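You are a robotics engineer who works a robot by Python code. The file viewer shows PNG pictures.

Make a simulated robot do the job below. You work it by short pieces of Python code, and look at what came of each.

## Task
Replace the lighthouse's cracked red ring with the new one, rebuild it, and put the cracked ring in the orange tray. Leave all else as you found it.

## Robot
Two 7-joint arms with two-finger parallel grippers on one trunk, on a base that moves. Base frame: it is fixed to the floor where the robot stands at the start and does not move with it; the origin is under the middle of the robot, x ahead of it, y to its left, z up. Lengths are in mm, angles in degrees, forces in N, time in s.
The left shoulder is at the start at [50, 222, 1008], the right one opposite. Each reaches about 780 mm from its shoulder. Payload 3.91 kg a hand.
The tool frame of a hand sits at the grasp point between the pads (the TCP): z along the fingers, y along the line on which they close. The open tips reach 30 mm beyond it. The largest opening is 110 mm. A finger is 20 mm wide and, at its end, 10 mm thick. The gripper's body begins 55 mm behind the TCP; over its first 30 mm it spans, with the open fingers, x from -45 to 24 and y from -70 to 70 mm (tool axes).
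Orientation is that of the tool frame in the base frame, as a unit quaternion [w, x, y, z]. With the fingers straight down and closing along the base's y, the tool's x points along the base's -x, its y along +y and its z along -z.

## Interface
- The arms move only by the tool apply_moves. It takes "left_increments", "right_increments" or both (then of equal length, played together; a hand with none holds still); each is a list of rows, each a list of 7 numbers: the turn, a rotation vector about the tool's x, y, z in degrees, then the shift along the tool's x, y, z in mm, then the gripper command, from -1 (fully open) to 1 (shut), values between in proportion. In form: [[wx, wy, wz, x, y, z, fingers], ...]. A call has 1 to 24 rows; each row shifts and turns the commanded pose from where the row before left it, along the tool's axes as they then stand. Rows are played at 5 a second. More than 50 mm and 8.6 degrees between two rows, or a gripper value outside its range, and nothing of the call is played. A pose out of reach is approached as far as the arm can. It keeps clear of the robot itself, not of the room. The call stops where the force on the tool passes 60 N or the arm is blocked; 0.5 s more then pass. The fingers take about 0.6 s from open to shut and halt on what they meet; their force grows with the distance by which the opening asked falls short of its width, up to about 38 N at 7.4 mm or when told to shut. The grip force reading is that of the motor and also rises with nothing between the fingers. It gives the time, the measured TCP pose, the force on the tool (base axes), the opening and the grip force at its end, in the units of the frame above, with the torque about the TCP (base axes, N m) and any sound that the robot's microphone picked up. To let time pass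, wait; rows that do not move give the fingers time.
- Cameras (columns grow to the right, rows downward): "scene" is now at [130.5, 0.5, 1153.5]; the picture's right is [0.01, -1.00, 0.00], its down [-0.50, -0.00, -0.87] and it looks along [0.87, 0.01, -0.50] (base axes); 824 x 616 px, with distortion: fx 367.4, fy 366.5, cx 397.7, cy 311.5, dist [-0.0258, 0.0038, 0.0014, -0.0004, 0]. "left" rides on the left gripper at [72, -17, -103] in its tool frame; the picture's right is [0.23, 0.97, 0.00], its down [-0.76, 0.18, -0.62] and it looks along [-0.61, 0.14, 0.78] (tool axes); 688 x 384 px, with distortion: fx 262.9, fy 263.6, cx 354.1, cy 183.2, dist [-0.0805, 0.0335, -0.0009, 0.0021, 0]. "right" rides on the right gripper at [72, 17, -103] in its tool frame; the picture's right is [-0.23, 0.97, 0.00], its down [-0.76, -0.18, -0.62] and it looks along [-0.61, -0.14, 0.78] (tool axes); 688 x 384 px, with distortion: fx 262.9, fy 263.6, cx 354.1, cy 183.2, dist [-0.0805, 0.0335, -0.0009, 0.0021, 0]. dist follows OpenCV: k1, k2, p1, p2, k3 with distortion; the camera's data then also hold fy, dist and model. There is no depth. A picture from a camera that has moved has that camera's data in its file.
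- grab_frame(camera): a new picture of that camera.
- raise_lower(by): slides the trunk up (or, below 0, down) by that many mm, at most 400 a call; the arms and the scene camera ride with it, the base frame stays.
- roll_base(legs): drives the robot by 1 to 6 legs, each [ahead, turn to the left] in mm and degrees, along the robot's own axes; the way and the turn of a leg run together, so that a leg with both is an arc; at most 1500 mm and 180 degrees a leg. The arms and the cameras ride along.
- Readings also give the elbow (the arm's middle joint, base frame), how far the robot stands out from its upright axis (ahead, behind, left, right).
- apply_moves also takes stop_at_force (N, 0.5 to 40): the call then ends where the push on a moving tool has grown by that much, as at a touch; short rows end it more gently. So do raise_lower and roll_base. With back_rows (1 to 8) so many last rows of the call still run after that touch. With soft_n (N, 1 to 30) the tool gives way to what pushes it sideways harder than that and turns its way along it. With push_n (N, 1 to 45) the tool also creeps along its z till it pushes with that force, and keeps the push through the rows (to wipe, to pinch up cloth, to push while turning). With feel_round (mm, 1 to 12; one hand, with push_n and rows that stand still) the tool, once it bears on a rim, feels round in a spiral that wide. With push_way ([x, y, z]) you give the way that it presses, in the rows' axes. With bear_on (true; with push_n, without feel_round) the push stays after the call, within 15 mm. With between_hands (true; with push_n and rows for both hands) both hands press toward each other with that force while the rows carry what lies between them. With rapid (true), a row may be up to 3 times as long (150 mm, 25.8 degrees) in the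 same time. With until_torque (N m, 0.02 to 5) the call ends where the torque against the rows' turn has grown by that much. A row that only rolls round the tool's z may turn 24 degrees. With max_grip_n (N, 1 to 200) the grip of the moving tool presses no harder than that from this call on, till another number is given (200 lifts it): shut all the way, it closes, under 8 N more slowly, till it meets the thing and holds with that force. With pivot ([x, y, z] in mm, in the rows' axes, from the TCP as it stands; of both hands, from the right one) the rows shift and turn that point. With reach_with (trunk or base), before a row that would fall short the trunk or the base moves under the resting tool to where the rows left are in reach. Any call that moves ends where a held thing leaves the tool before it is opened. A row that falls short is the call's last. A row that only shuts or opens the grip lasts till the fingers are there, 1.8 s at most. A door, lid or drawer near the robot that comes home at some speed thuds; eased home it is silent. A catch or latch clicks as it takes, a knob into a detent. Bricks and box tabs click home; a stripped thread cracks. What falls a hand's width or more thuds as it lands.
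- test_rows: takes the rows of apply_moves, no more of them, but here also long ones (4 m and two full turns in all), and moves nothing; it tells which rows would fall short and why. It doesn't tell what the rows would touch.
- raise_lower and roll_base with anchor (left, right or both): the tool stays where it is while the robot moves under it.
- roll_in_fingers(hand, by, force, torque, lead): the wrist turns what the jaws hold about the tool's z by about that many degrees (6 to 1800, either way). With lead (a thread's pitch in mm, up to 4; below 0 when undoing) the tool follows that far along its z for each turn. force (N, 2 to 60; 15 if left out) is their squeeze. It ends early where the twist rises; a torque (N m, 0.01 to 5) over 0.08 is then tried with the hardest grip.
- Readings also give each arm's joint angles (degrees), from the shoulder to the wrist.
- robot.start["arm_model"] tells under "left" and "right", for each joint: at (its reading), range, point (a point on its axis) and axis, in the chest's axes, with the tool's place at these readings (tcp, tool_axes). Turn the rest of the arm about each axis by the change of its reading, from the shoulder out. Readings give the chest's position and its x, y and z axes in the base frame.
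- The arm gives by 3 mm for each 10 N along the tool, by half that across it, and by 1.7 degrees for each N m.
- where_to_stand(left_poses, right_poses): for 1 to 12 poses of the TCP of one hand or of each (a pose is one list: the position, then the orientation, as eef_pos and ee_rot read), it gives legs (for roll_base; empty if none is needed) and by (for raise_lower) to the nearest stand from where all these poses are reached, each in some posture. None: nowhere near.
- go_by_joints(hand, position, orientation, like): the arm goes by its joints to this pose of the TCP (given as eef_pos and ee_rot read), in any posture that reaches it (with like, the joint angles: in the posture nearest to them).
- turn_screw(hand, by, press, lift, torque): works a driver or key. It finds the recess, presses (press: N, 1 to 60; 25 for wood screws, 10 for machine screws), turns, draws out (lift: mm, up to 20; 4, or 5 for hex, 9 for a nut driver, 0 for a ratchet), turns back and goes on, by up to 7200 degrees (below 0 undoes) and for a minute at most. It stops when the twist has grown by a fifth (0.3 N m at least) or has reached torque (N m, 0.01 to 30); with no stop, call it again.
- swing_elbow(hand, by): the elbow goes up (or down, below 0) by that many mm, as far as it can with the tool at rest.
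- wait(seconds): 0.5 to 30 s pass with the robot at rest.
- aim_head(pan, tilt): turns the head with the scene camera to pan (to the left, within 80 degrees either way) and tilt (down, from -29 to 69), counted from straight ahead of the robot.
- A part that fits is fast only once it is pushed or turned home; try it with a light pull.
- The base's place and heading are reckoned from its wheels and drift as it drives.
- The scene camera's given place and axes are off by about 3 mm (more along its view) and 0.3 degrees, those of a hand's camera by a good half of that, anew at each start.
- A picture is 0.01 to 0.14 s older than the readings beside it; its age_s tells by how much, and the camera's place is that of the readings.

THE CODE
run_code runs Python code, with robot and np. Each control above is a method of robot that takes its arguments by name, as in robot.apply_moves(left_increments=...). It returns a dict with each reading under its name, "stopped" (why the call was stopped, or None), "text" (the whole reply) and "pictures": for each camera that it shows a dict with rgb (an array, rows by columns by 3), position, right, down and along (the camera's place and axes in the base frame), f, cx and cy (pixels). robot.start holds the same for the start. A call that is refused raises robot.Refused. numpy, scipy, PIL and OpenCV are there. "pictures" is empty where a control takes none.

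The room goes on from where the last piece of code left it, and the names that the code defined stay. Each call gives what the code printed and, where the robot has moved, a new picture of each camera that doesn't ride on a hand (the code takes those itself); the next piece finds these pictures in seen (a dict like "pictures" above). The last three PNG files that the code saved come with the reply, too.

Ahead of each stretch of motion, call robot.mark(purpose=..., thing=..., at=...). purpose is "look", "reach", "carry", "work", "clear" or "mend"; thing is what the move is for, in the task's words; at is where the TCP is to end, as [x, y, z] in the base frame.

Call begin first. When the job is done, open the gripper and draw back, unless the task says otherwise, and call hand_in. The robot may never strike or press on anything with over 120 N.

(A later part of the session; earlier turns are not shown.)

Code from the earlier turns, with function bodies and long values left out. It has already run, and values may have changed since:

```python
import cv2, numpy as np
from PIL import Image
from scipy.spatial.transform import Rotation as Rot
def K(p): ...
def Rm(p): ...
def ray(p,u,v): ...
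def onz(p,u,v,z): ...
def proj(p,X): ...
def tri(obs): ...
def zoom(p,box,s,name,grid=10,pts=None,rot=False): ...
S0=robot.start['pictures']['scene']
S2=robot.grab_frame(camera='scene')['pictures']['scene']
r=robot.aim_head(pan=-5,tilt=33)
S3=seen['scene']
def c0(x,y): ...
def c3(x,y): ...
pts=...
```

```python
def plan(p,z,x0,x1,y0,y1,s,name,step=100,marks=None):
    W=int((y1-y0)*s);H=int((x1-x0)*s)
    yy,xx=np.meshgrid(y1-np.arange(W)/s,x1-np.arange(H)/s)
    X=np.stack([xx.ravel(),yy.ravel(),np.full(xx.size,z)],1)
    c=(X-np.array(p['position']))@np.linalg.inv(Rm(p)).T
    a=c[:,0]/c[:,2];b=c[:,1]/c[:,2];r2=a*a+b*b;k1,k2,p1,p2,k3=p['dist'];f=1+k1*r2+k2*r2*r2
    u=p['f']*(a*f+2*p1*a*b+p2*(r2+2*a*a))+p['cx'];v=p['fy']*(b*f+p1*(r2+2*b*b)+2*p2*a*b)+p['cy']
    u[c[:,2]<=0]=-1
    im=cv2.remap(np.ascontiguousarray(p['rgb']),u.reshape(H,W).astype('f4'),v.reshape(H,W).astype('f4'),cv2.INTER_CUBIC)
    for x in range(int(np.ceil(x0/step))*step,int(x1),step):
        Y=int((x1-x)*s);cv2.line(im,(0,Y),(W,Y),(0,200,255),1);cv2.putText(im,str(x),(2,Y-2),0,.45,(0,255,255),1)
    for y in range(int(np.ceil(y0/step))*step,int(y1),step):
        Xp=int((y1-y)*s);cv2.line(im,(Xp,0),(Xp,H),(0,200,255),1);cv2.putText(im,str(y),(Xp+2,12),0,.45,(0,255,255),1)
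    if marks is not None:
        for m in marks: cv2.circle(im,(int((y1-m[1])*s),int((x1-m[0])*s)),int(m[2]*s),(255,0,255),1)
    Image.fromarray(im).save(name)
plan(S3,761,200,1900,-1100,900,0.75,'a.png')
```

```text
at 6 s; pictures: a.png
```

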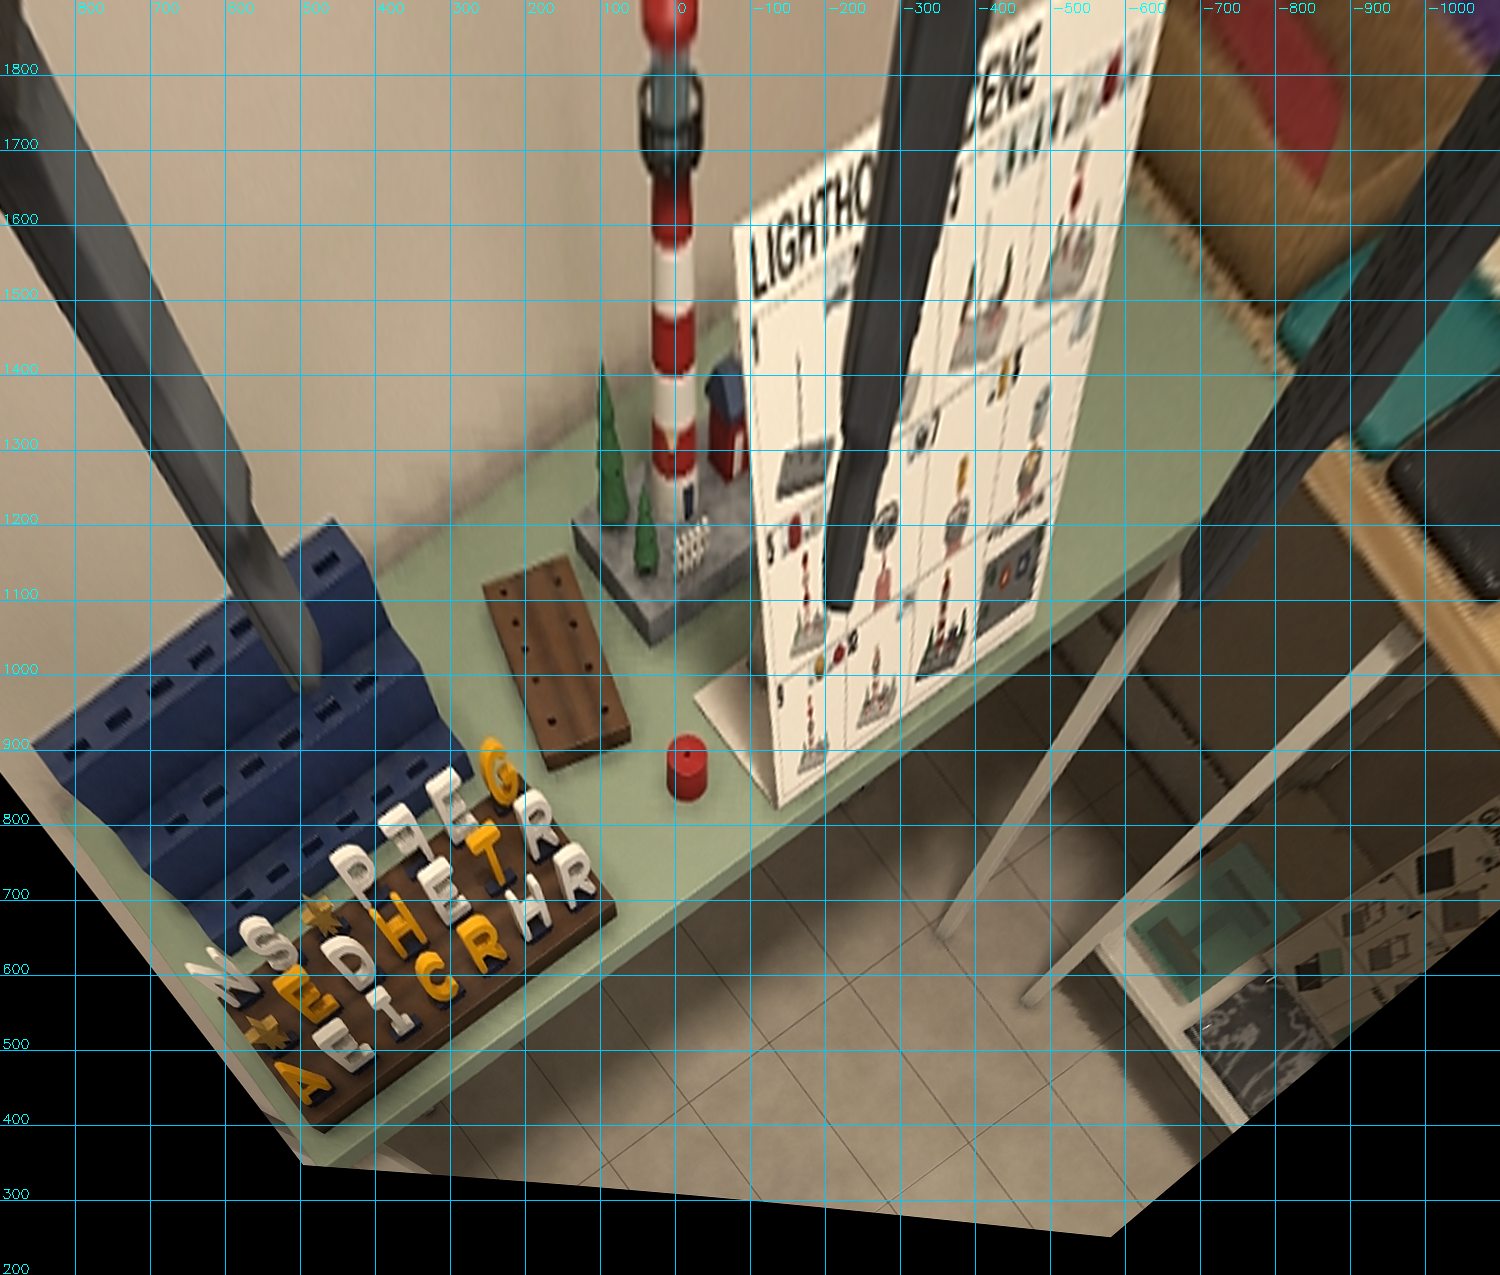

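```python
def Rtool(phi,th,flip=False):
    phi=np.radians(phi);th=np.radians(th)
    z=np.array([np.cos(th)*np.cos(phi),np.cos(th)*np.sin(phi),-np.sin(th)])
    x=np.array([np.sin(th)*np.cos(phi),np.sin(th)*np.sin(phi),np.cos(th)])
    if flip: x=-x
    return np.stack([x,np.cross(z,x),z],1)
def quat(R):
    q=Rot.from_matrix(R).as_quat(); return [q[3],q[0],q[1],q[2]]
def q2R(q): return Rot.from_quat([q[1],q[2],q[3],q[0]]).as_matrix()
print(Rtool(0,90).round(2), q2R([0,0,1,0]).round(2))
for flip in (False,True):
  for phi,th in ((-15,38),(-10,38),(-20,30)):
    R=Rtool(phi,th,flip)
    P=[list(np.array(g)-15*R[:,2])+quat(R) for g in ((1190,2,826),(1190,2,1090),(860,-15,780),(800,40,780),(1080,180,800))]
    r=robot.where_to_stand(left_poses=[[float(a) for a in p] for p in P])
    print(flip,phi,th,r['text'])
```

```text
[[ 1.  0.  0.]
 [ 0. -1.  0.]
 [ 0.  0. -1.]] [[-1.  0.  0.]
 [ 0.  1.  0.]
 [ 0.  0. -1.]]
False -15 38 legs: [[0.0, -23.2], [571.2, 0.0], [0.0, 23.2]]
by: -100.0
False -10 38 legs: [[0.0, -23.2], [571.2, 0.0], [0.0, 23.2]]
by: -100.0
False -20 30 legs: [[0.0, -15.9], [546.0, 0.0], [0.0, 15.9]]
by: -100.0
True -15 38 legs: [[0.0, -23.2], [571.2, 0.0], [0.0, 23.2]]
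by: -100.0
True -10 38 legs: [[0.0, -23.2], [571.2, 0.0], [0.0, 23.2]]
by: -100.0
True -20 30 legs: [[0.0, -15.9], [546.0, 0.0], [0.0, 15.9]]
by: -100.0
at 6 s; pictures: scene
```

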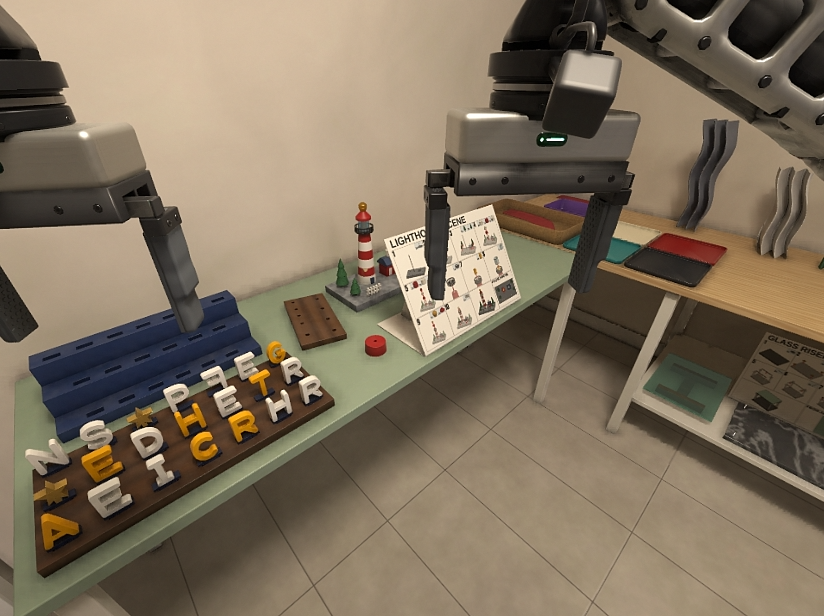

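```python
robot.mark(purpose='look',thing='orange tray and room for the base',at=[361.5,179.1,1224.1])
r=robot.aim_head(pan=70,tilt=55)
S4=r['pictures'].get('scene')
```

```text
at 8 s; pictures: scene
```

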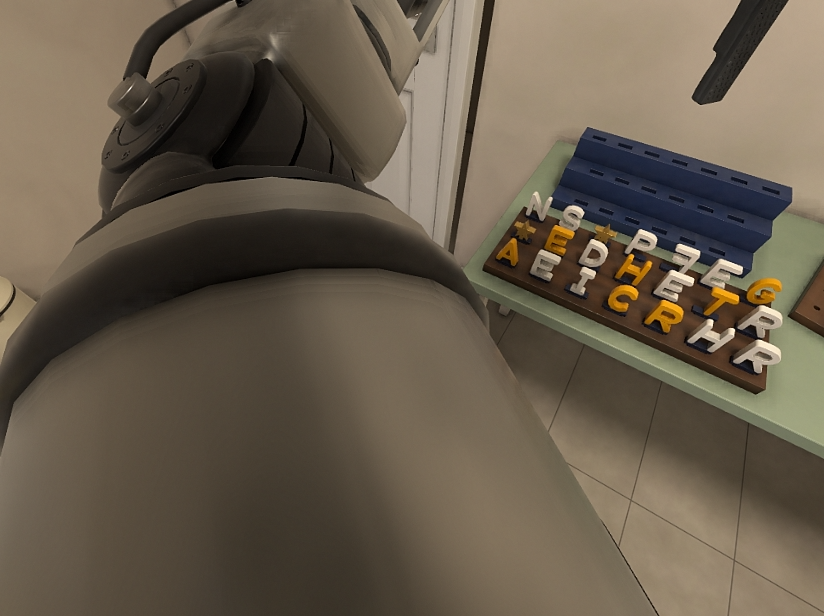

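```python
from scipy.optimize import least_squares
AM=robot.start['arm_model']
def fk(h,q):
    m=AM[h];R=np.eye(3);t=np.zeros(3);pts=[]
    for i in range(7):
        p=np.array(m['point'][i]);a=np.array(m['axis'][i]);a=a/np.linalg.norm(a)
        pts.append(R@p+t)
        Ri=Rot.from_rotvec(a*np.radians(q[i]-m['at'][i])).as_matrix()
        t=R@(p-Ri@p)+t;R=R@Ri
    return R@np.array(m['tcp'])+t, R@np.array(m['tool_axes']).T, np.array(pts)
def ik(h,P,R,q0,w=0.02,elb=None):
    m=AM[h];lo,hi=np.array(m['range']).T
    def f(q):
        p,r,pts=fk(h,q)
        e=[p-P,np.degrees(Rot.from_matrix(r@R.T).as_rotvec())*5,w*(q-q0)]
        return np.concatenate(e)
    s=least_squares(f,np.clip(q0,lo+1,hi-1),bounds=(lo,hi))
    return s.x,np.linalg.norm(s.fun[:6])
def tochest(P,R,bx,by,hd,cz):
    Rz=Rot.from_euler('z',hd,degrees=True).as_matrix()
    return Rz.T@(np.array(P)-[bx,by,cz]),Rz.T@R
qL0=np.array(AM['left']['at'])
for (bx,by,hd,cz) in ((400,-67,-20,1080),(420,-92,-10,1080),(380,-42,-30,1080)):
  print('stand',bx,by,hd,cz)
  for flip in (False,):
    for g,phi in (((1190,2,1090),-15),((1190,2,950),-15),((1190,2,826),-15),((1090,186,800),0),((920,125,800),0),((860,-15,780),-15),((790,40,780),0),((790,40,780),30)):
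        R=Rtool(phi,38,flip);P=np.array(g)-15*R[:,2]
        Pc,Rc=tochest(P,R,bx,by,hd,cz)
        q,e=ik('left',Pc,Rc,np.array([100,30,-80,60,100,-40,-100.]))
        el=fk('left',q)[2][3]; el=Rot.from_euler('z',hd,degrees=True).apply(el)+[bx,by,cz]
        print(g,phi,q.round(),round(e,1),el.round())
```

```text
stand 400 -67 -20 1080
(1190, 2, 1090) -15 [ 110.   38. -100.   56.   79.  -53. -151.] 0.0 [ 800.  203. 1159.]
(1190, 2, 950) -15 [  98.   42. -106.   64.   67.  -39. -136.] 0.0 [ 805.  217. 1108.]
(1190, 2, 826) -15 [  84.   38. -108.   57.   54.  -27. -124.] 0.0 [ 810.  198. 1050.]
(1090, 186, 800) 0 [  73.   71.  -98.   91.   25.  -38. -100.] 0.0 [ 719.  346. 1044.]
(920, 125, 800) 0 [  70.   80. -106.  131.    5.  -66.  -78.] 0.0 [ 683.  374. 1051.]
(860, -15, 780) -15 [  68.   56. -111.  133.   -0.  -79.  -76.] 0.0 [ 759.  292. 1007.]
(790, 40, 780) 0 [  68.   53. -123.  144.   -4. -104.  -57.] 0.0 [766. 277. 997.]
(790, 40, 780) 30 [  84.   28. -129.  133.   42. -115.  -16.] 0.0 [ 817.  153. 1040.]
stand 420 -92 -10 1080
(1190, 2, 1090) -15 [ 107.   26.  -98.   50.   83.  -51. -156.] 0.0 [ 788.  184. 1160.]
(1190, 2, 950) -15 [  97.   30. -106.   58.   72.  -37. -142.] 0.0 [ 793.  200. 1107.]
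(1190, 2, 826) -15 [  85.   25. -110.   51.   62.  -24. -132.] 0.0 [ 798.  180. 1048.]
(1090, 186, 800) 0 [  75.   60.  -98.   87.   29.  -37. -106.] 0.0 [ 707.  336. 1034.]
(920, 125, 800) 0 [  70.   72. -104.  128.    7.  -63.  -83.] 0.0 [ 659.  372. 1037.]
(860, -15, 780) -15 [  68.   50. -110.  131.    0.  -75.  -81.] 0.0 [731. 299. 998.]
(790, 40, 780) 0 [  68.   49. -122.  143.   -5.  -99.  -63.] 0.0 [731. 296. 993.]
(790, 40, 780) 30 [  83.   24. -128.  132.   37. -115.  -22.] 0.0 [ 797.  173. 1032.]
stand 380 -42 -30 1080
(1190, 2, 1090) -15 [ 111.   50. -100.   61.   74.  -56. -149.] 0.0 [ 810.  214. 1152.]
(1190, 2, 950) -15 [  98.   54. -105.   69.   63.  -42. -134.] 0.0 [ 813.  228. 1102.]
(1190, 2, 826) -15 [  83.   50. -106.   62.   49.  -29. -120.] 0.0 [ 819.  210. 1050.]
(1090, 186, 800) 0 [  73.   82. -101.   94.   23.  -38.  -93.] 0.0 [ 731.  349. 1059.]
(920, 125, 800) 0 [  70.   89. -109.  133.    4.  -67.  -73.] 0.0 [ 702.  372. 1065.]
(860, -15, 780) -15 [  68.   64. -111.  135.   -1.  -82.  -71.] 0.0 [ 780.  282. 1017.]
(790, 40, 780) 0 [  69.   57. -125.  144.   -2. -108.  -50.] 3.7 [ 793.  253. 1005.]
(790, 40, 780) 30 [  85.   35. -130.  134.   44. -115.  -11.] 0.0 [ 830.  138. 1044.]
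at 8 s; pictures: none, as the robot has not moved
```

```python
robot.mark(purpose='reach',thing='lighthouse',at=[825,-15,1224])
r=robot.aim_head(pan=18,tilt=38)
r=robot.roll_base(legs=[[150,-15],[290,0]])
print(r['text'])
```

```text
t: 12.9
left_eef_pos: [810.3, -19.0, 1225.4]
left_ee_rot: [-0.001, 0.139, 0.99, 0.0]
left_force: [-0.2, 0.1, -0.3]
left_moment: [0.02, 0.01, -0.03]
left_grip_width: 110.0
left_gripper_force: 0.1
left_joint angles: [116.6, 46.0, -81.3, 108.1, 117.7, -109.6, 68.5]
left_elbow: [767.1, 247.4, 1312.9]
right_eef_pos: [749.1, -316.6, 1225.8]
right_ee_rot: [0.0, 0.139, 0.99, 0.001]
right_force: [1.4, 0.1, -0.4]
right_moment: [-0.03, -0.02, -0.03]
right_grip_width: 109.7
right_gripper_force: 0.0
right_joint angles: [106.4, 32.8, -69.8, 100.3, -69.4, 115.2, -105.4]
right_elbow: [601.0, -524.7, 1288.8]
trunk travel left (down, up): [-450.0, 32.0]
robot x, y, heading: [414.1, -94.7, -16.2]
stands out: [429.0, 293.0, 486.0, 435.0]
chest position: [413.8, -92.6, 1208.4]
chest axes: [[0.9618, -0.2739, -0.0004], [0.2739, 0.9618, 0.0], [0.0004, -0.0001, 1.0]]
head pan, tilt: [18.0, 38.1]
at 13 s; pictures: scene
```

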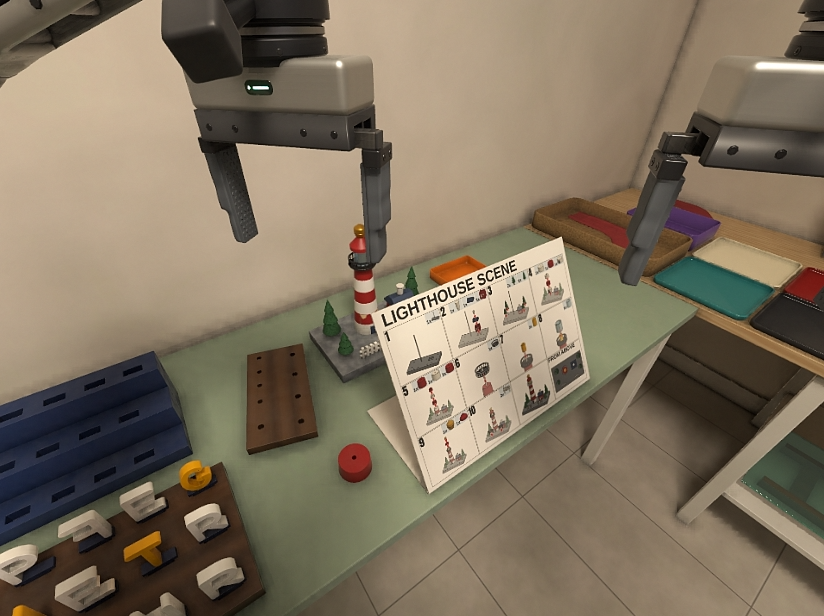

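```python
S5=seen['scene']
zoom(S5,(360,225,610,500),5,'a.png',20)
zoom(S5,(230,210,440,495),5,'b.png',20)
L5=robot.grab_frame(camera='left')['pictures']['left']
zoom(L5,(0,0,688,384),2,'c.png',50)
print(onz(S5,458,268,780))
```

```text
[1465.0485249 -242.0319155  780.       ]
at 13 s; pictures: a.png, b.png, c.png
```

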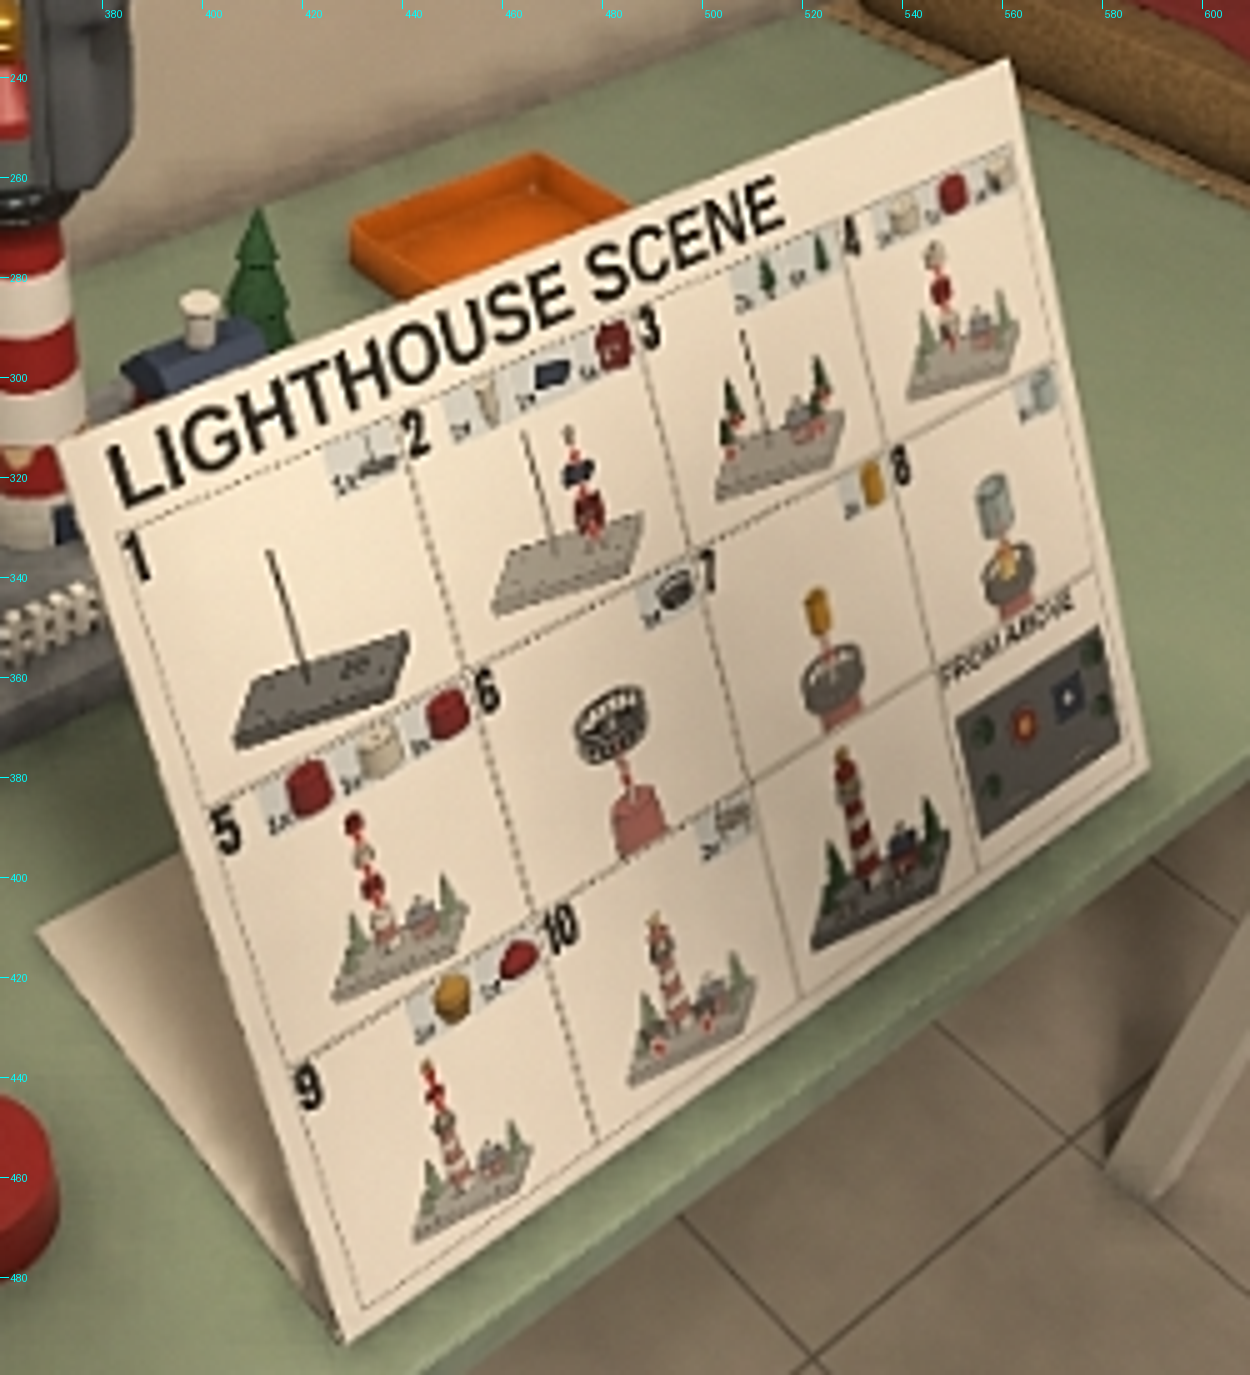

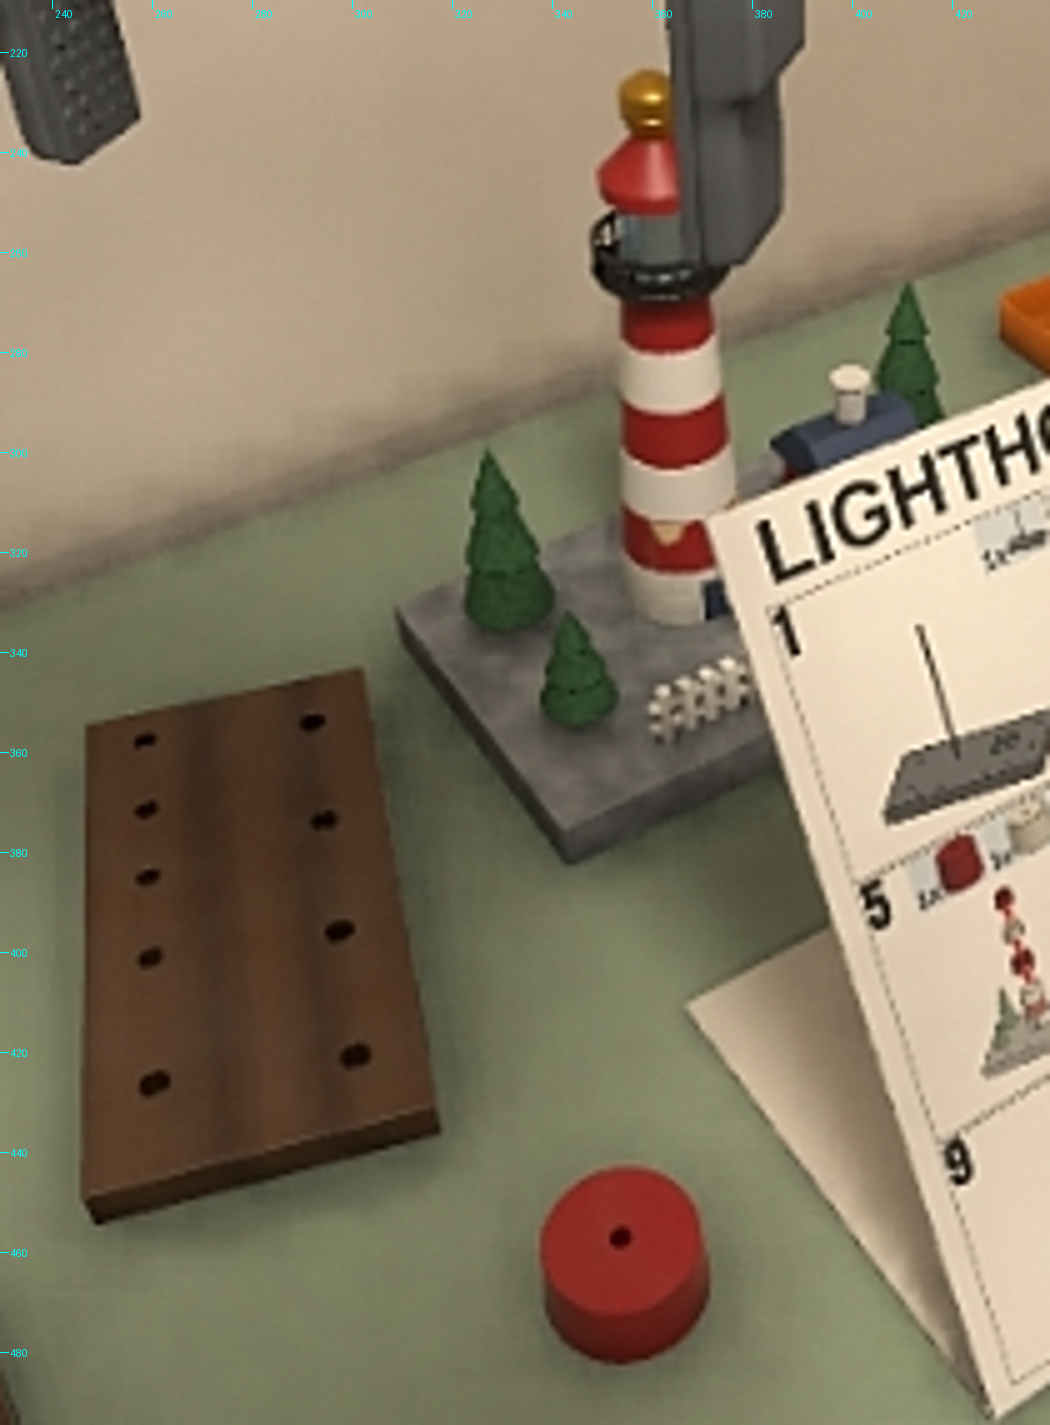

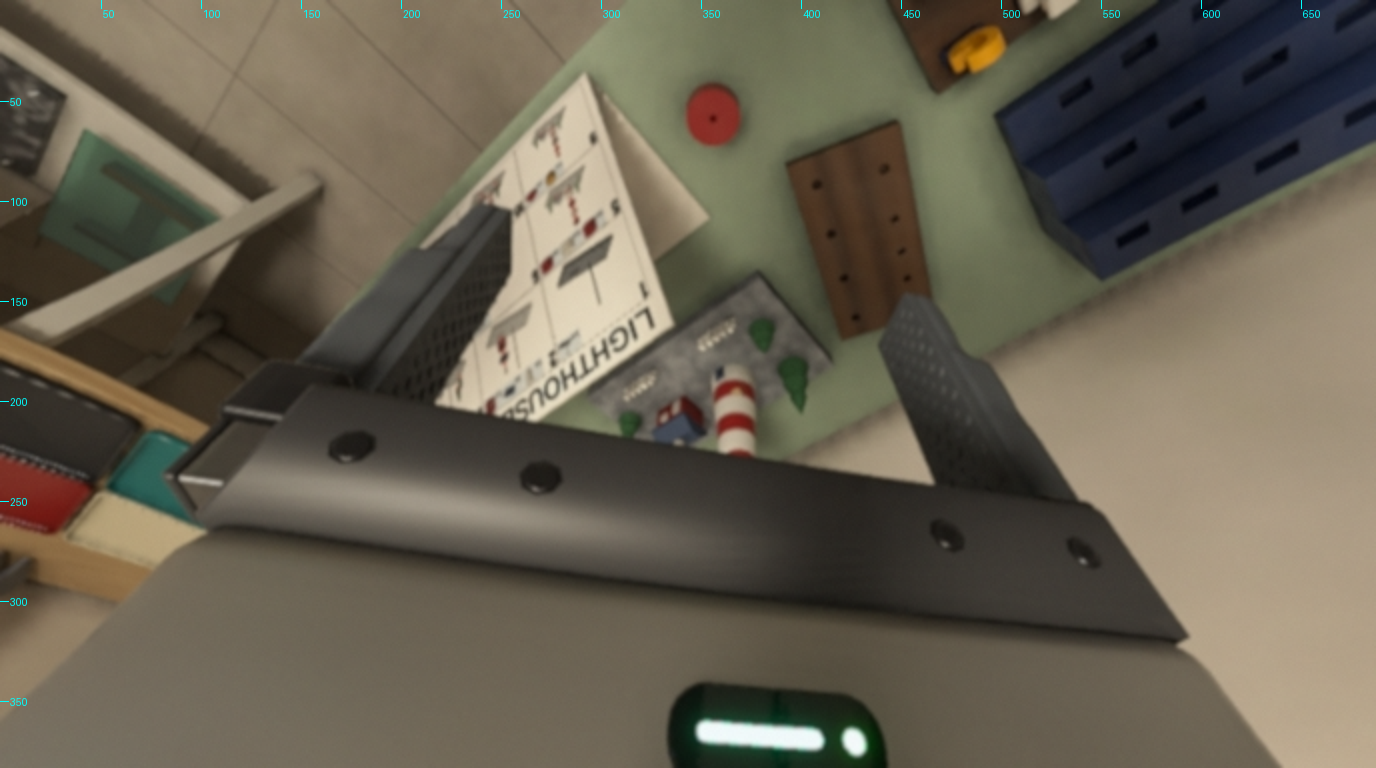

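```python
def c5(x,y): return (S5,230+x/5-.5,210+y/5-.5)
def l5(x,y): return (L5,x/2-.5,y/2-.5)
P5={'newring top':[c5(620,1237),l5(713,118)],
'plate near top':[c5(565,828),l5(759,275)],
'plate left top':[c5(395,609),l5(832,360)],
'sheet TL':[c5(707,514),l5(675,327)],
'sheet BL':[c5(992,1416),l5(585,73)],
'sheet foot':[c5(686,1005),l5(710,217)],
'tree big':[c5(488,448),l5(802,412)],
'tree small':[c5(569,610),l5(765,352)],
'board FR':[c5(361,668),l5(843,339)],
'board NR':[c5(436,1107),l5(787,163)],
'board NL':[c5(82,1197),l5(898,122)],
'h1':[c5(355,1055),l5(817,185)],'h2':[c5(339,930),l5(831,233)],'h3':[c5(323,820),l5(844,278)],'h4':[c5(311,721),l5(856,317)],
'h5':[c5(154,1083),l5(884,169)],'h6':[c5(150,957),l5(895,219)],'h7':[c5(148,877),l5(901,251)],'h8':[c5(146,809),l5(906,279)],
'chip':[c5(667,530),l5(736,385)],
}
for k,o in P5.items():
    X,e=tri(o); s=''
    if k in pts: s=str(tri(pts[k])[0].round(1))+str(tri(o[:1]+pts[k])[0].round(1))
    print(k,X.round(1),np.round(e,1),s)
print(tri([c5(647,97)]+pts['knob']), onz(*c5(647,97),1026))
```

```text
newring top [860.7 -16.7 783. ] [1. 1.] [861.  -14.9 787.7][856.8 -15.5 789.9]
plate near top [1034.3   28.7  786. ] [0.3 0.3] [1031.4   32.3  785.1][1038.9   31.8  781.1]
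plate left top [1160.5  125.2  789.5] [0.9 0.9] [1177.3  135.   776.2][1177.   134.   775.7]
sheet TL [ 943.   -48.3 1021.3] [1. 1.] [ 944.   -45.8 1023.1][ 940.3  -46.3 1023.8]
sheet BL [ 816.6 -138.7  762.1] [1.6 1.6] [ 821.6 -137.2  762. ][ 814.  -136.2  767. ]
sheet foot [973.7 -25.  755.2] [0.7 0.7] [970.1 -23.2 761.7][968.7 -23.9 762.2]
tree big [1170.5   74.8  874.4] [0.4 0.4] [1176.8   78.6  872.2][1174.    77.6  872.7]
tree small [1104.9   32.6  840.6] [0.6 0.6] [1115.    36.7  836.2][1108.4   35.6  838.4]
board FR [1144.3  141.5  767. ] [0. 0.] [1137.1  139.5  774.6][1136.9  139.2  774.5]
board NR [910.1  56.6 777.4] [0.4 0.4] [905.6  59.  782.2][909.6  58.2 779.4]
board NL [874.2 169.5 772.1] [1.8 1.8] 
h1 [937.4  92.3 767.9] [0.9 0.9] 
h2 [992.8 111.9 770. ] [0.9 0.9] 
h3 [1054.2  134.7  764.8] [1.3 1.3] 
h4 [1111.4  155.5  765.4] [0.6 0.6] 
h5 [923.1 162.9 766.9] [0.9 0.9] 
h6 [981.4 184.7 764. ] [0.7 0.7] 
h7 [1021.8  198.9  763.4] [1. 1.] 
h8 [1061.1  213.1  760.6] [1.5 1.5] 
chip [1145.1   -3.1  851.2] [0.5 0.5] [1164.1    4.2  834. ][1171.9    3.   830.6]
(array([1201.80809646,    1.68401027, 1024.81276345]), [np.float64(1.2400307503782975), np.float64(0.9375576611147176), np.float64(0.40184147015230476)]) [1.19838805e+03 7.37004322e-03 1.02600000e+03]
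at 13 s; pictures: none, as the robot has not moved
```

```python
from scipy.spatial.transform import Slerp
ST={'r':r}
def upd(r):
    ST['r']=r; return r
def pose(h='left'):
    r=ST['r']; return np.array(r[h+'_eef_pos'],float), q2R(r[h+'_ee_rot'])
def gcmd(w): return float(np.clip(1-2*w/110.,-1,1))
def rows_from(p,R,seq):
    rows=[]
    for P2,R2,g in seq:
        w=np.degrees(Rot.from_matrix(R.T@R2).as_rotvec()); d=R.T@(np.array(P2)-p)
        rows.append([float(a) for a in (*w,*d,g)]); p=np.array(P2,float);R=R2
    return rows
def brief(r,h='left'):
    R=q2R(r[h+'_ee_rot']);z=R[:,2]
    print('t',r['t'],'stop',r['stopped'],'P',r[h+'_eef_pos'],'phi,th,roll',np.round([np.degrees(np.arctan2(z[1],z[0])),np.degrees(np.arcsin(-z[2])),np.degrees(np.arcsin(R[2,1]))],2),'F',r[h+'_force'],'M',r[h+'_moment'],'w',r[h+'_grip_width'],'gf',r[h+'_gripper_force'])
    print('   q',r[h+'_joint angles'],'elb',r[h+'_elbow'],'chest z',r['chest position'][2], [l for l in r['text'].split('\n') if not any(l.startswith(k) for k in ('t:','left_','right_','trunk','robot x','stands','chest','head'))])
def Rz(a): return Rot.from_euler('z',a,degrees=True).as_matrix()
def ease(s): return s*s*(3-2*s)
# heights of the tower's bands from the first picture, on the axis / front face
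AX=np.array([1198,0.])
def zfront(p,u,v,rad,AX=AX):
    o,d=ray(p,u,v); h=d[:2]/np.linalg.norm(d[:2]); L=(AX-o[:2])@h-rad
    return o[2]+L*d[2]/np.linalg.norm(d[:2])
def wid(p,a,b,AX=AX):
    o,d1=ray(p,*a);o,d2=ray(p,*b);L=np.linalg.norm(AX-o[:2])
    return np.linalg.norm(d1*L/np.linalg.norm(d1[:2])-d2*L/np.linalg.norm(d2[:2]))
for n,y,xa,xb in (('knob',96,523,576),('roof rim',168,504,596),('glass',198,517,583),('gallery',240,495,606),('red3 top',272,513,586),('w2 top',315,511,589),('red2 top',370,507,592),('w1 top',425,505,596),('red1 top',478,502,599),('w0 top',528,501,602)):
    print(n,'dia',round(wid(S0,c0(xa,y)[1:],c0(xb,y)[1:]),1))
for n,y,rad in (('knob top',70,0),('knob c',96,0),('knob bot',126,8),('roof rim top',167,23),('roof bot',183,23),('rail top',229,27),('gal bot',266,27),('red3 bot',319,21),('w2 bot',376,22),('red2 bot',431,24),('w1 bot',487,25),('red1 bot',536,27),('w0 bot',585,28)):
    print(n,round(zfront(S0,*c0(550,y)[1:],rad),1))
for n,y,x,rad in (('knob top',70,645,0),('knob c',97,647,0),('knob bot',138,650,8),('roof bot',214,655,23),('gal bot',303,660,27),('red3 bot',352,664,21),('w2 bot',413,668,22),('red2 bot',468,672,24),('w1 bot',522,675,25),('red1 bot',574,678,27),('w0 bot',626,680,28)):
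    print('S5',n,round(zfront(S5,*c5(x,y)[1:],rad),1))
print('new ring',np.linalg.norm(onz(*c5(541,1240),789)-onz(*c5(701,1240),789)), np.linalg.norm(onz(*c5(609,1237),789)-onz(*c5(631,1237),789)))
```

```text
knob dia 26.1
roof rim dia 46.0
glass dia 33.3
gallery dia 56.5
red3 top dia 37.4
w2 top dia 40.4
red2 top dia 44.6
w1 top dia 48.3
red1 top dia 52.2
w0 top dia 55.0
knob top 1037.8
knob c 1025.8
knob bot 1012.9
roof rim top 995.9
roof bot 988.4
rail top 967.2
gal bot 949.4
red3 bot 922.0
w2 bot 893.3
red2 bot 865.2
w1 bot 835.6
red1 bot 809.5
w0 bot 782.4
S5 knob top 1037.5
S5 knob c 1026.2
S5 knob bot 1012.5
S5 roof bot 987.1
S5 gal bot 948.5
S5 red3 bot 920.9
S5 w2 bot 890.6
S5 red2 bot 862.7
S5 w1 bot 833.5
S5 red1 bot 805.0
S5 w0 bot 774.4
new ring 51.76582813544172 7.127360327814612
at 13 s; pictures: none, as the robot has not moved
```

```python
robot.mark(purpose='reach',thing='gold knob of the lighthouse',at=[1060,37,1080])
r=upd(robot.raise_lower(by=-105)); brief(r)
S6=robot.grab_frame(camera='scene')['pictures']['scene']
L6=robot.grab_frame(camera='left')['pictures']['left']
TH=41.;PH=-15.
p,R=pose()
tgt=np.array([1060,37,1080.])
N=24;seq=[]
for i in range(1,N+1):
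    s=i/N
    seq.append((p+(tgt-p)*ease(s)+np.array([0,25,15])*np.sin(np.pi*s),Rtool(-16+(PH+16)*s,90+(TH-90)*s)@Rz(-180*(1-s)),gcmd(110+(50-110)*s)))
rows=rows_from(p,R,seq)
print(np.round(rows,1)[[0,11,23]], max(np.linalg.norm(x[:3]) for x in rows))
print(robot.test_rows(left_increments=rows)['text'])
```

```text
t 14.7 stop None P [808.3, -18.6, 1121.1] phi,th,roll [ 0. 90.  0.] F [-0.1, -0.1, 0.1] M [0.01, -0.04, 0.01] w 110.0 gf 0.2
   q [117.2, 45.9, -81.6, 107.8, 118.0, -109.6, 68.3] elb [766.4, 245.5, 1203.7] chest z 1102.1 []
[[-0.1 -2.   7.5 -0.2  3.8 -1.7 -1. ]
 [-2.  -0.1  7.5  6.1 13.   7.6 -0.5]
 [-0.1  2.   7.5 -0.5  2.5  2.9  0.1]] 7.747177816302621
every row is in reach
at 15 s; pictures: scene
```

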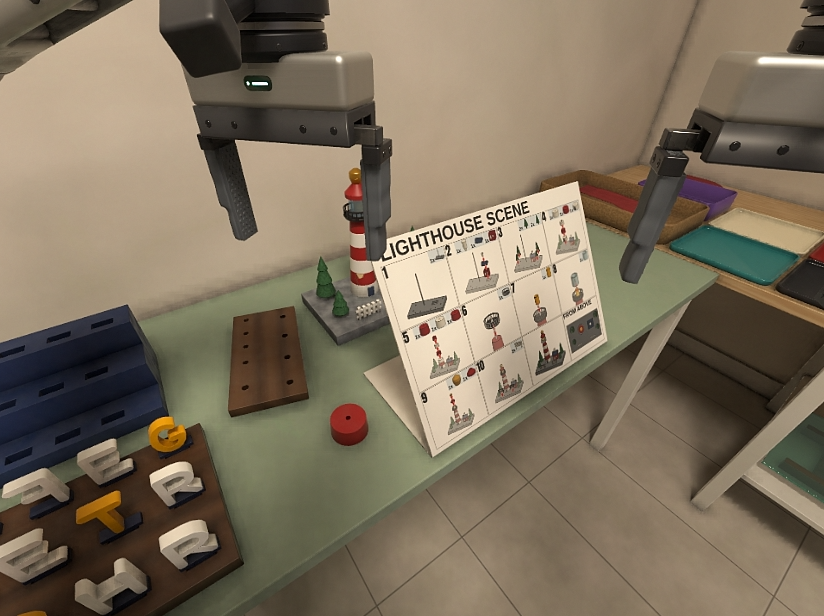

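```python
def cam(h='left'): return robot.grab_frame(camera=h)['pictures'][h]
r=upd(robot.apply_moves(left_increments=rows)); brief(r)
L7=cam(); zoom(L7,(0,0,688,384),2,'a.png',50)
```

```text
t 20.0 stop None P [1063.5, 37.7, 1079.7] phi,th,roll [-15.06  41.02  -0.07] F [0.0, 0.6, 0.3] M [0.01, -0.01, 0.04] w 50.1 gf 0.1
   q [105.8, 58.8, -91.4, 97.9, 66.7, -63.9, -134.6] elb [748.8, 297.6, 1148.2] chest z 1100.2 ["left joints allow a turn about the tool's z of: [40.0, -360.0]"]
at 20 s; pictures: scene, a.png
```

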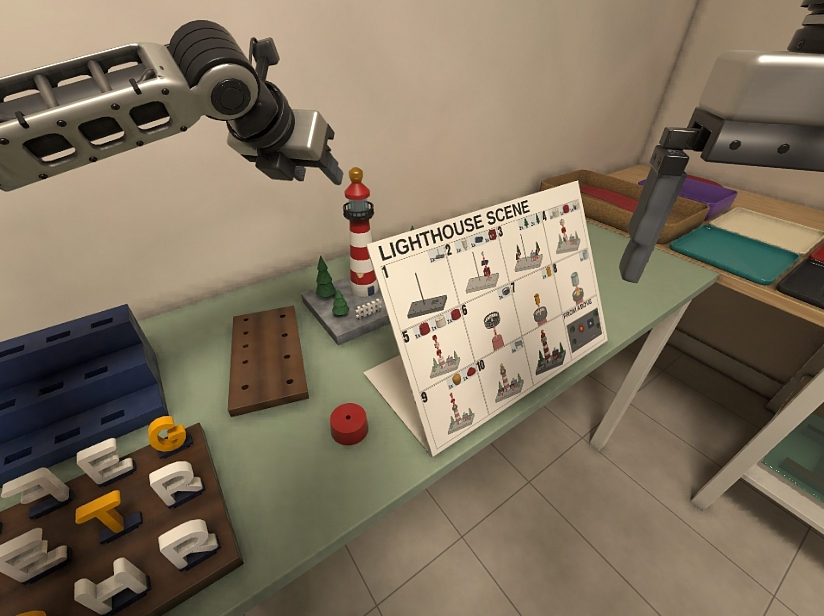

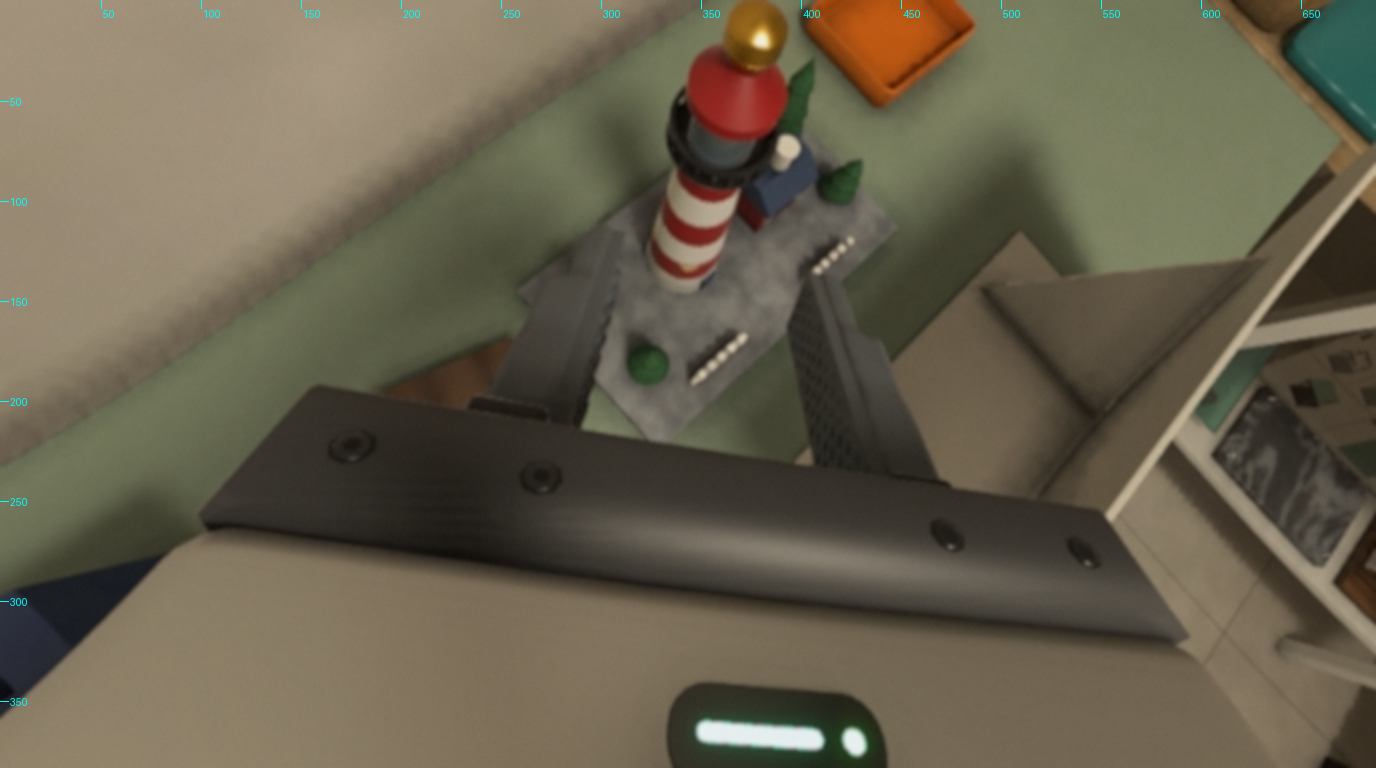

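```python
S7=seen['scene']
zoom(S7,(200,20,400,350),4.5,'a.png',20)
zoom(L7,(250,0,470,230),6,'b.png',10)
print({k:v for k,v in L7.items() if k!='rgb'})
p,R=pose(); print(R.T@(L7['position']-p), R.T@Rm(L7))
```

```text
{'position': array([1036.8,   61.7, 1201.3]), 'right': array([-0.112 , -0.9788,  0.1714]), 'down': array([-0.9825,  0.0832, -0.1665]), 'along': array([ 0.1488, -0.1871, -0.971 ]), 'f': 262.9, 'cx': 354.1, 'cy': 183.2, 'fy': 263.6, 'dist': array([-0.0805,  0.0335, -0.0009,  0.0021,  0.    ]), 'model': 'radial', 'age_s': 0.02}
[  70.71014801  -16.35127865 -103.96230401] [[ 0.22686628 -0.76216552 -0.60620425]
 [ 0.97390884  0.17622924  0.14298468]
 [-0.00215796 -0.62289462  0.78234305]]
at 20 s; pictures: a.png, b.png
```

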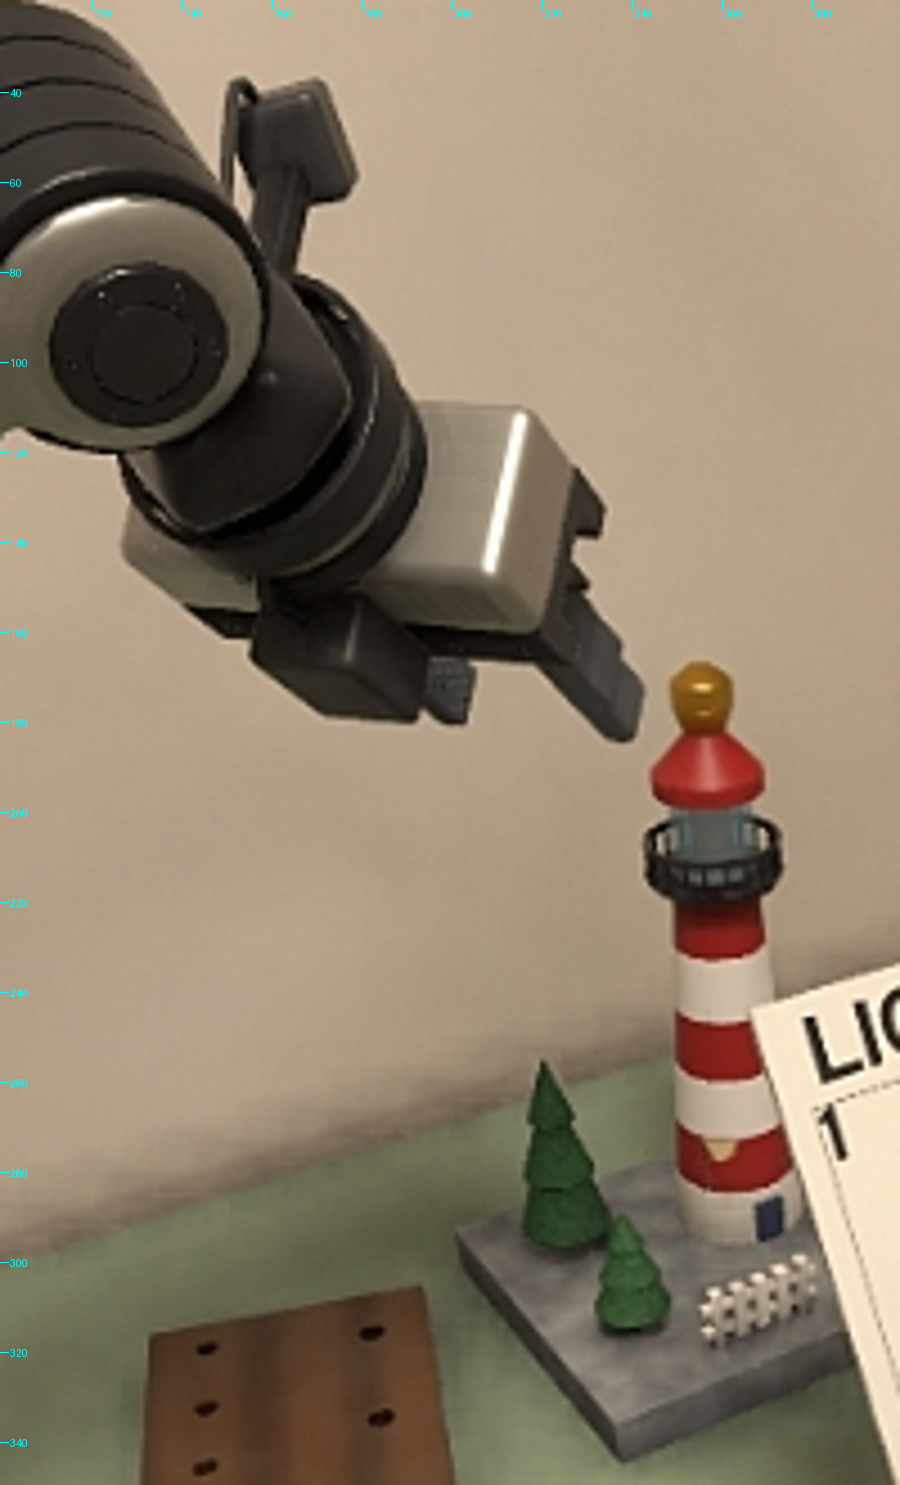

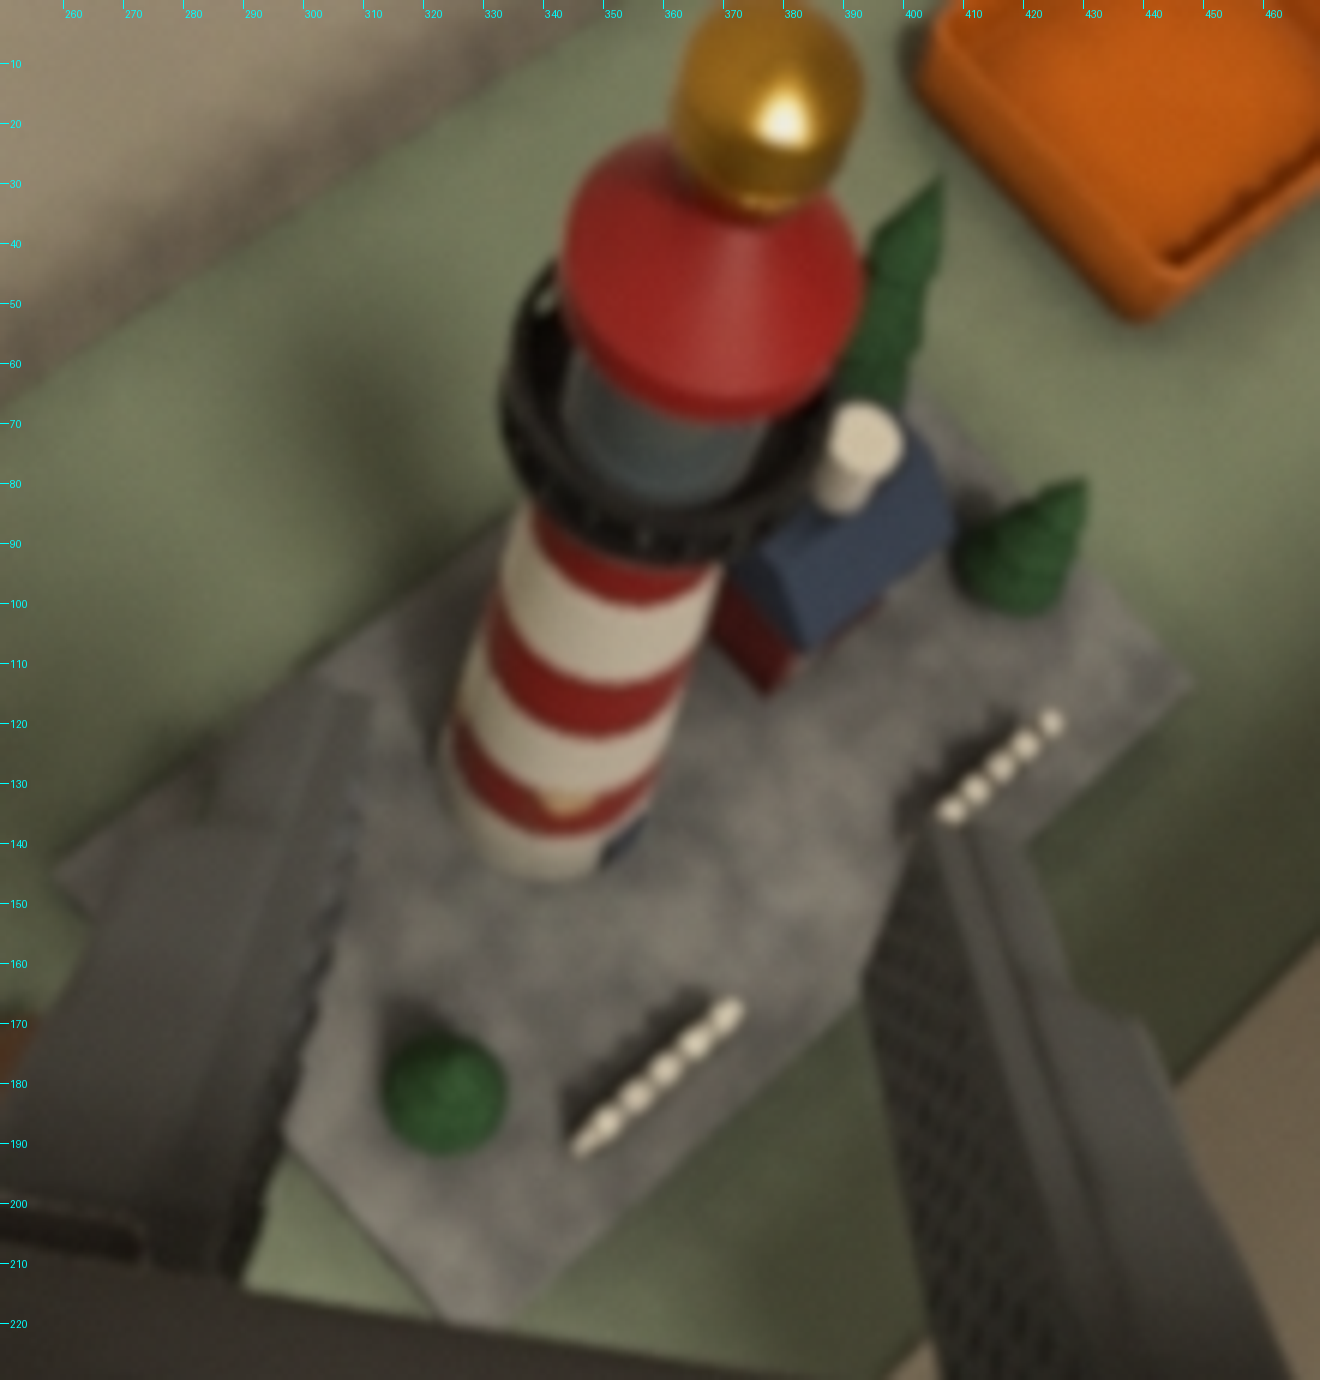

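```python
def c7(x,y): return (S7,200+x/4.5-.5,20+y/4.5-.5)
def l7(x,y): return (L7,250+x/6-.5,y/6-.5)
print('knob',tri([c7(701,692),l7(767,92)]), tri([c7(701,692),c5(647,97),l7(767,92)]))
print('small tree',tri([c7(623,1214),l7(445,1092)]))
print('plate left',tri([c7(455,1236),l7(50,875)]))
def circ(c,rad,z,n=60):
    a=np.linspace(0,2*np.pi,n,endpoint=False); return np.stack([c[0]+rad*np.cos(a),c[1]+rad*np.sin(a),np.full(n,z)],1)
MODEL=[(28,780),(26,808),(24.3,836),(22.4,864),(20.5,892),(18.7,920),(28,948),(28,967),(23,987),(23,993),(13,1026)]
AX=tri([c7(701,692),l7(767,92)])[0][:2]
zoom(L7,(300,0,420,160),8,'a.png',10,pts=np.concatenate([proj(L7,circ(AX,a,z)) for a,z in MODEL]))
zoom(S7,(320,160,400,305),9,'b.png',10,pts=np.concatenate([proj(S7,circ(AX,a,z,40)) for a,z in MODEL]))
```

```text
knob (array([1194.01656903,   -2.9402466 , 1029.37347653]), [np.float64(2.3637601822221503), np.float64(2.363760182221952)]) (array([1193.12307413,   -2.2102659 , 1029.44040826]), [np.float64(1.624294549078412), np.float64(1.5909310236250633), np.float64(3.152663475594275)])
small tree (array([1098.06472111,   33.48279628,  843.50014483]), [np.float64(1.4923659869172758), np.float64(1.4923659869173902)])
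plate left (array([1177.37039213,  132.2097351 ,  774.17492139]), [np.float64(1.0801258195744627), np.float64(1.080125819574416)])
at 20 s; pictures: a.png, b.png
```

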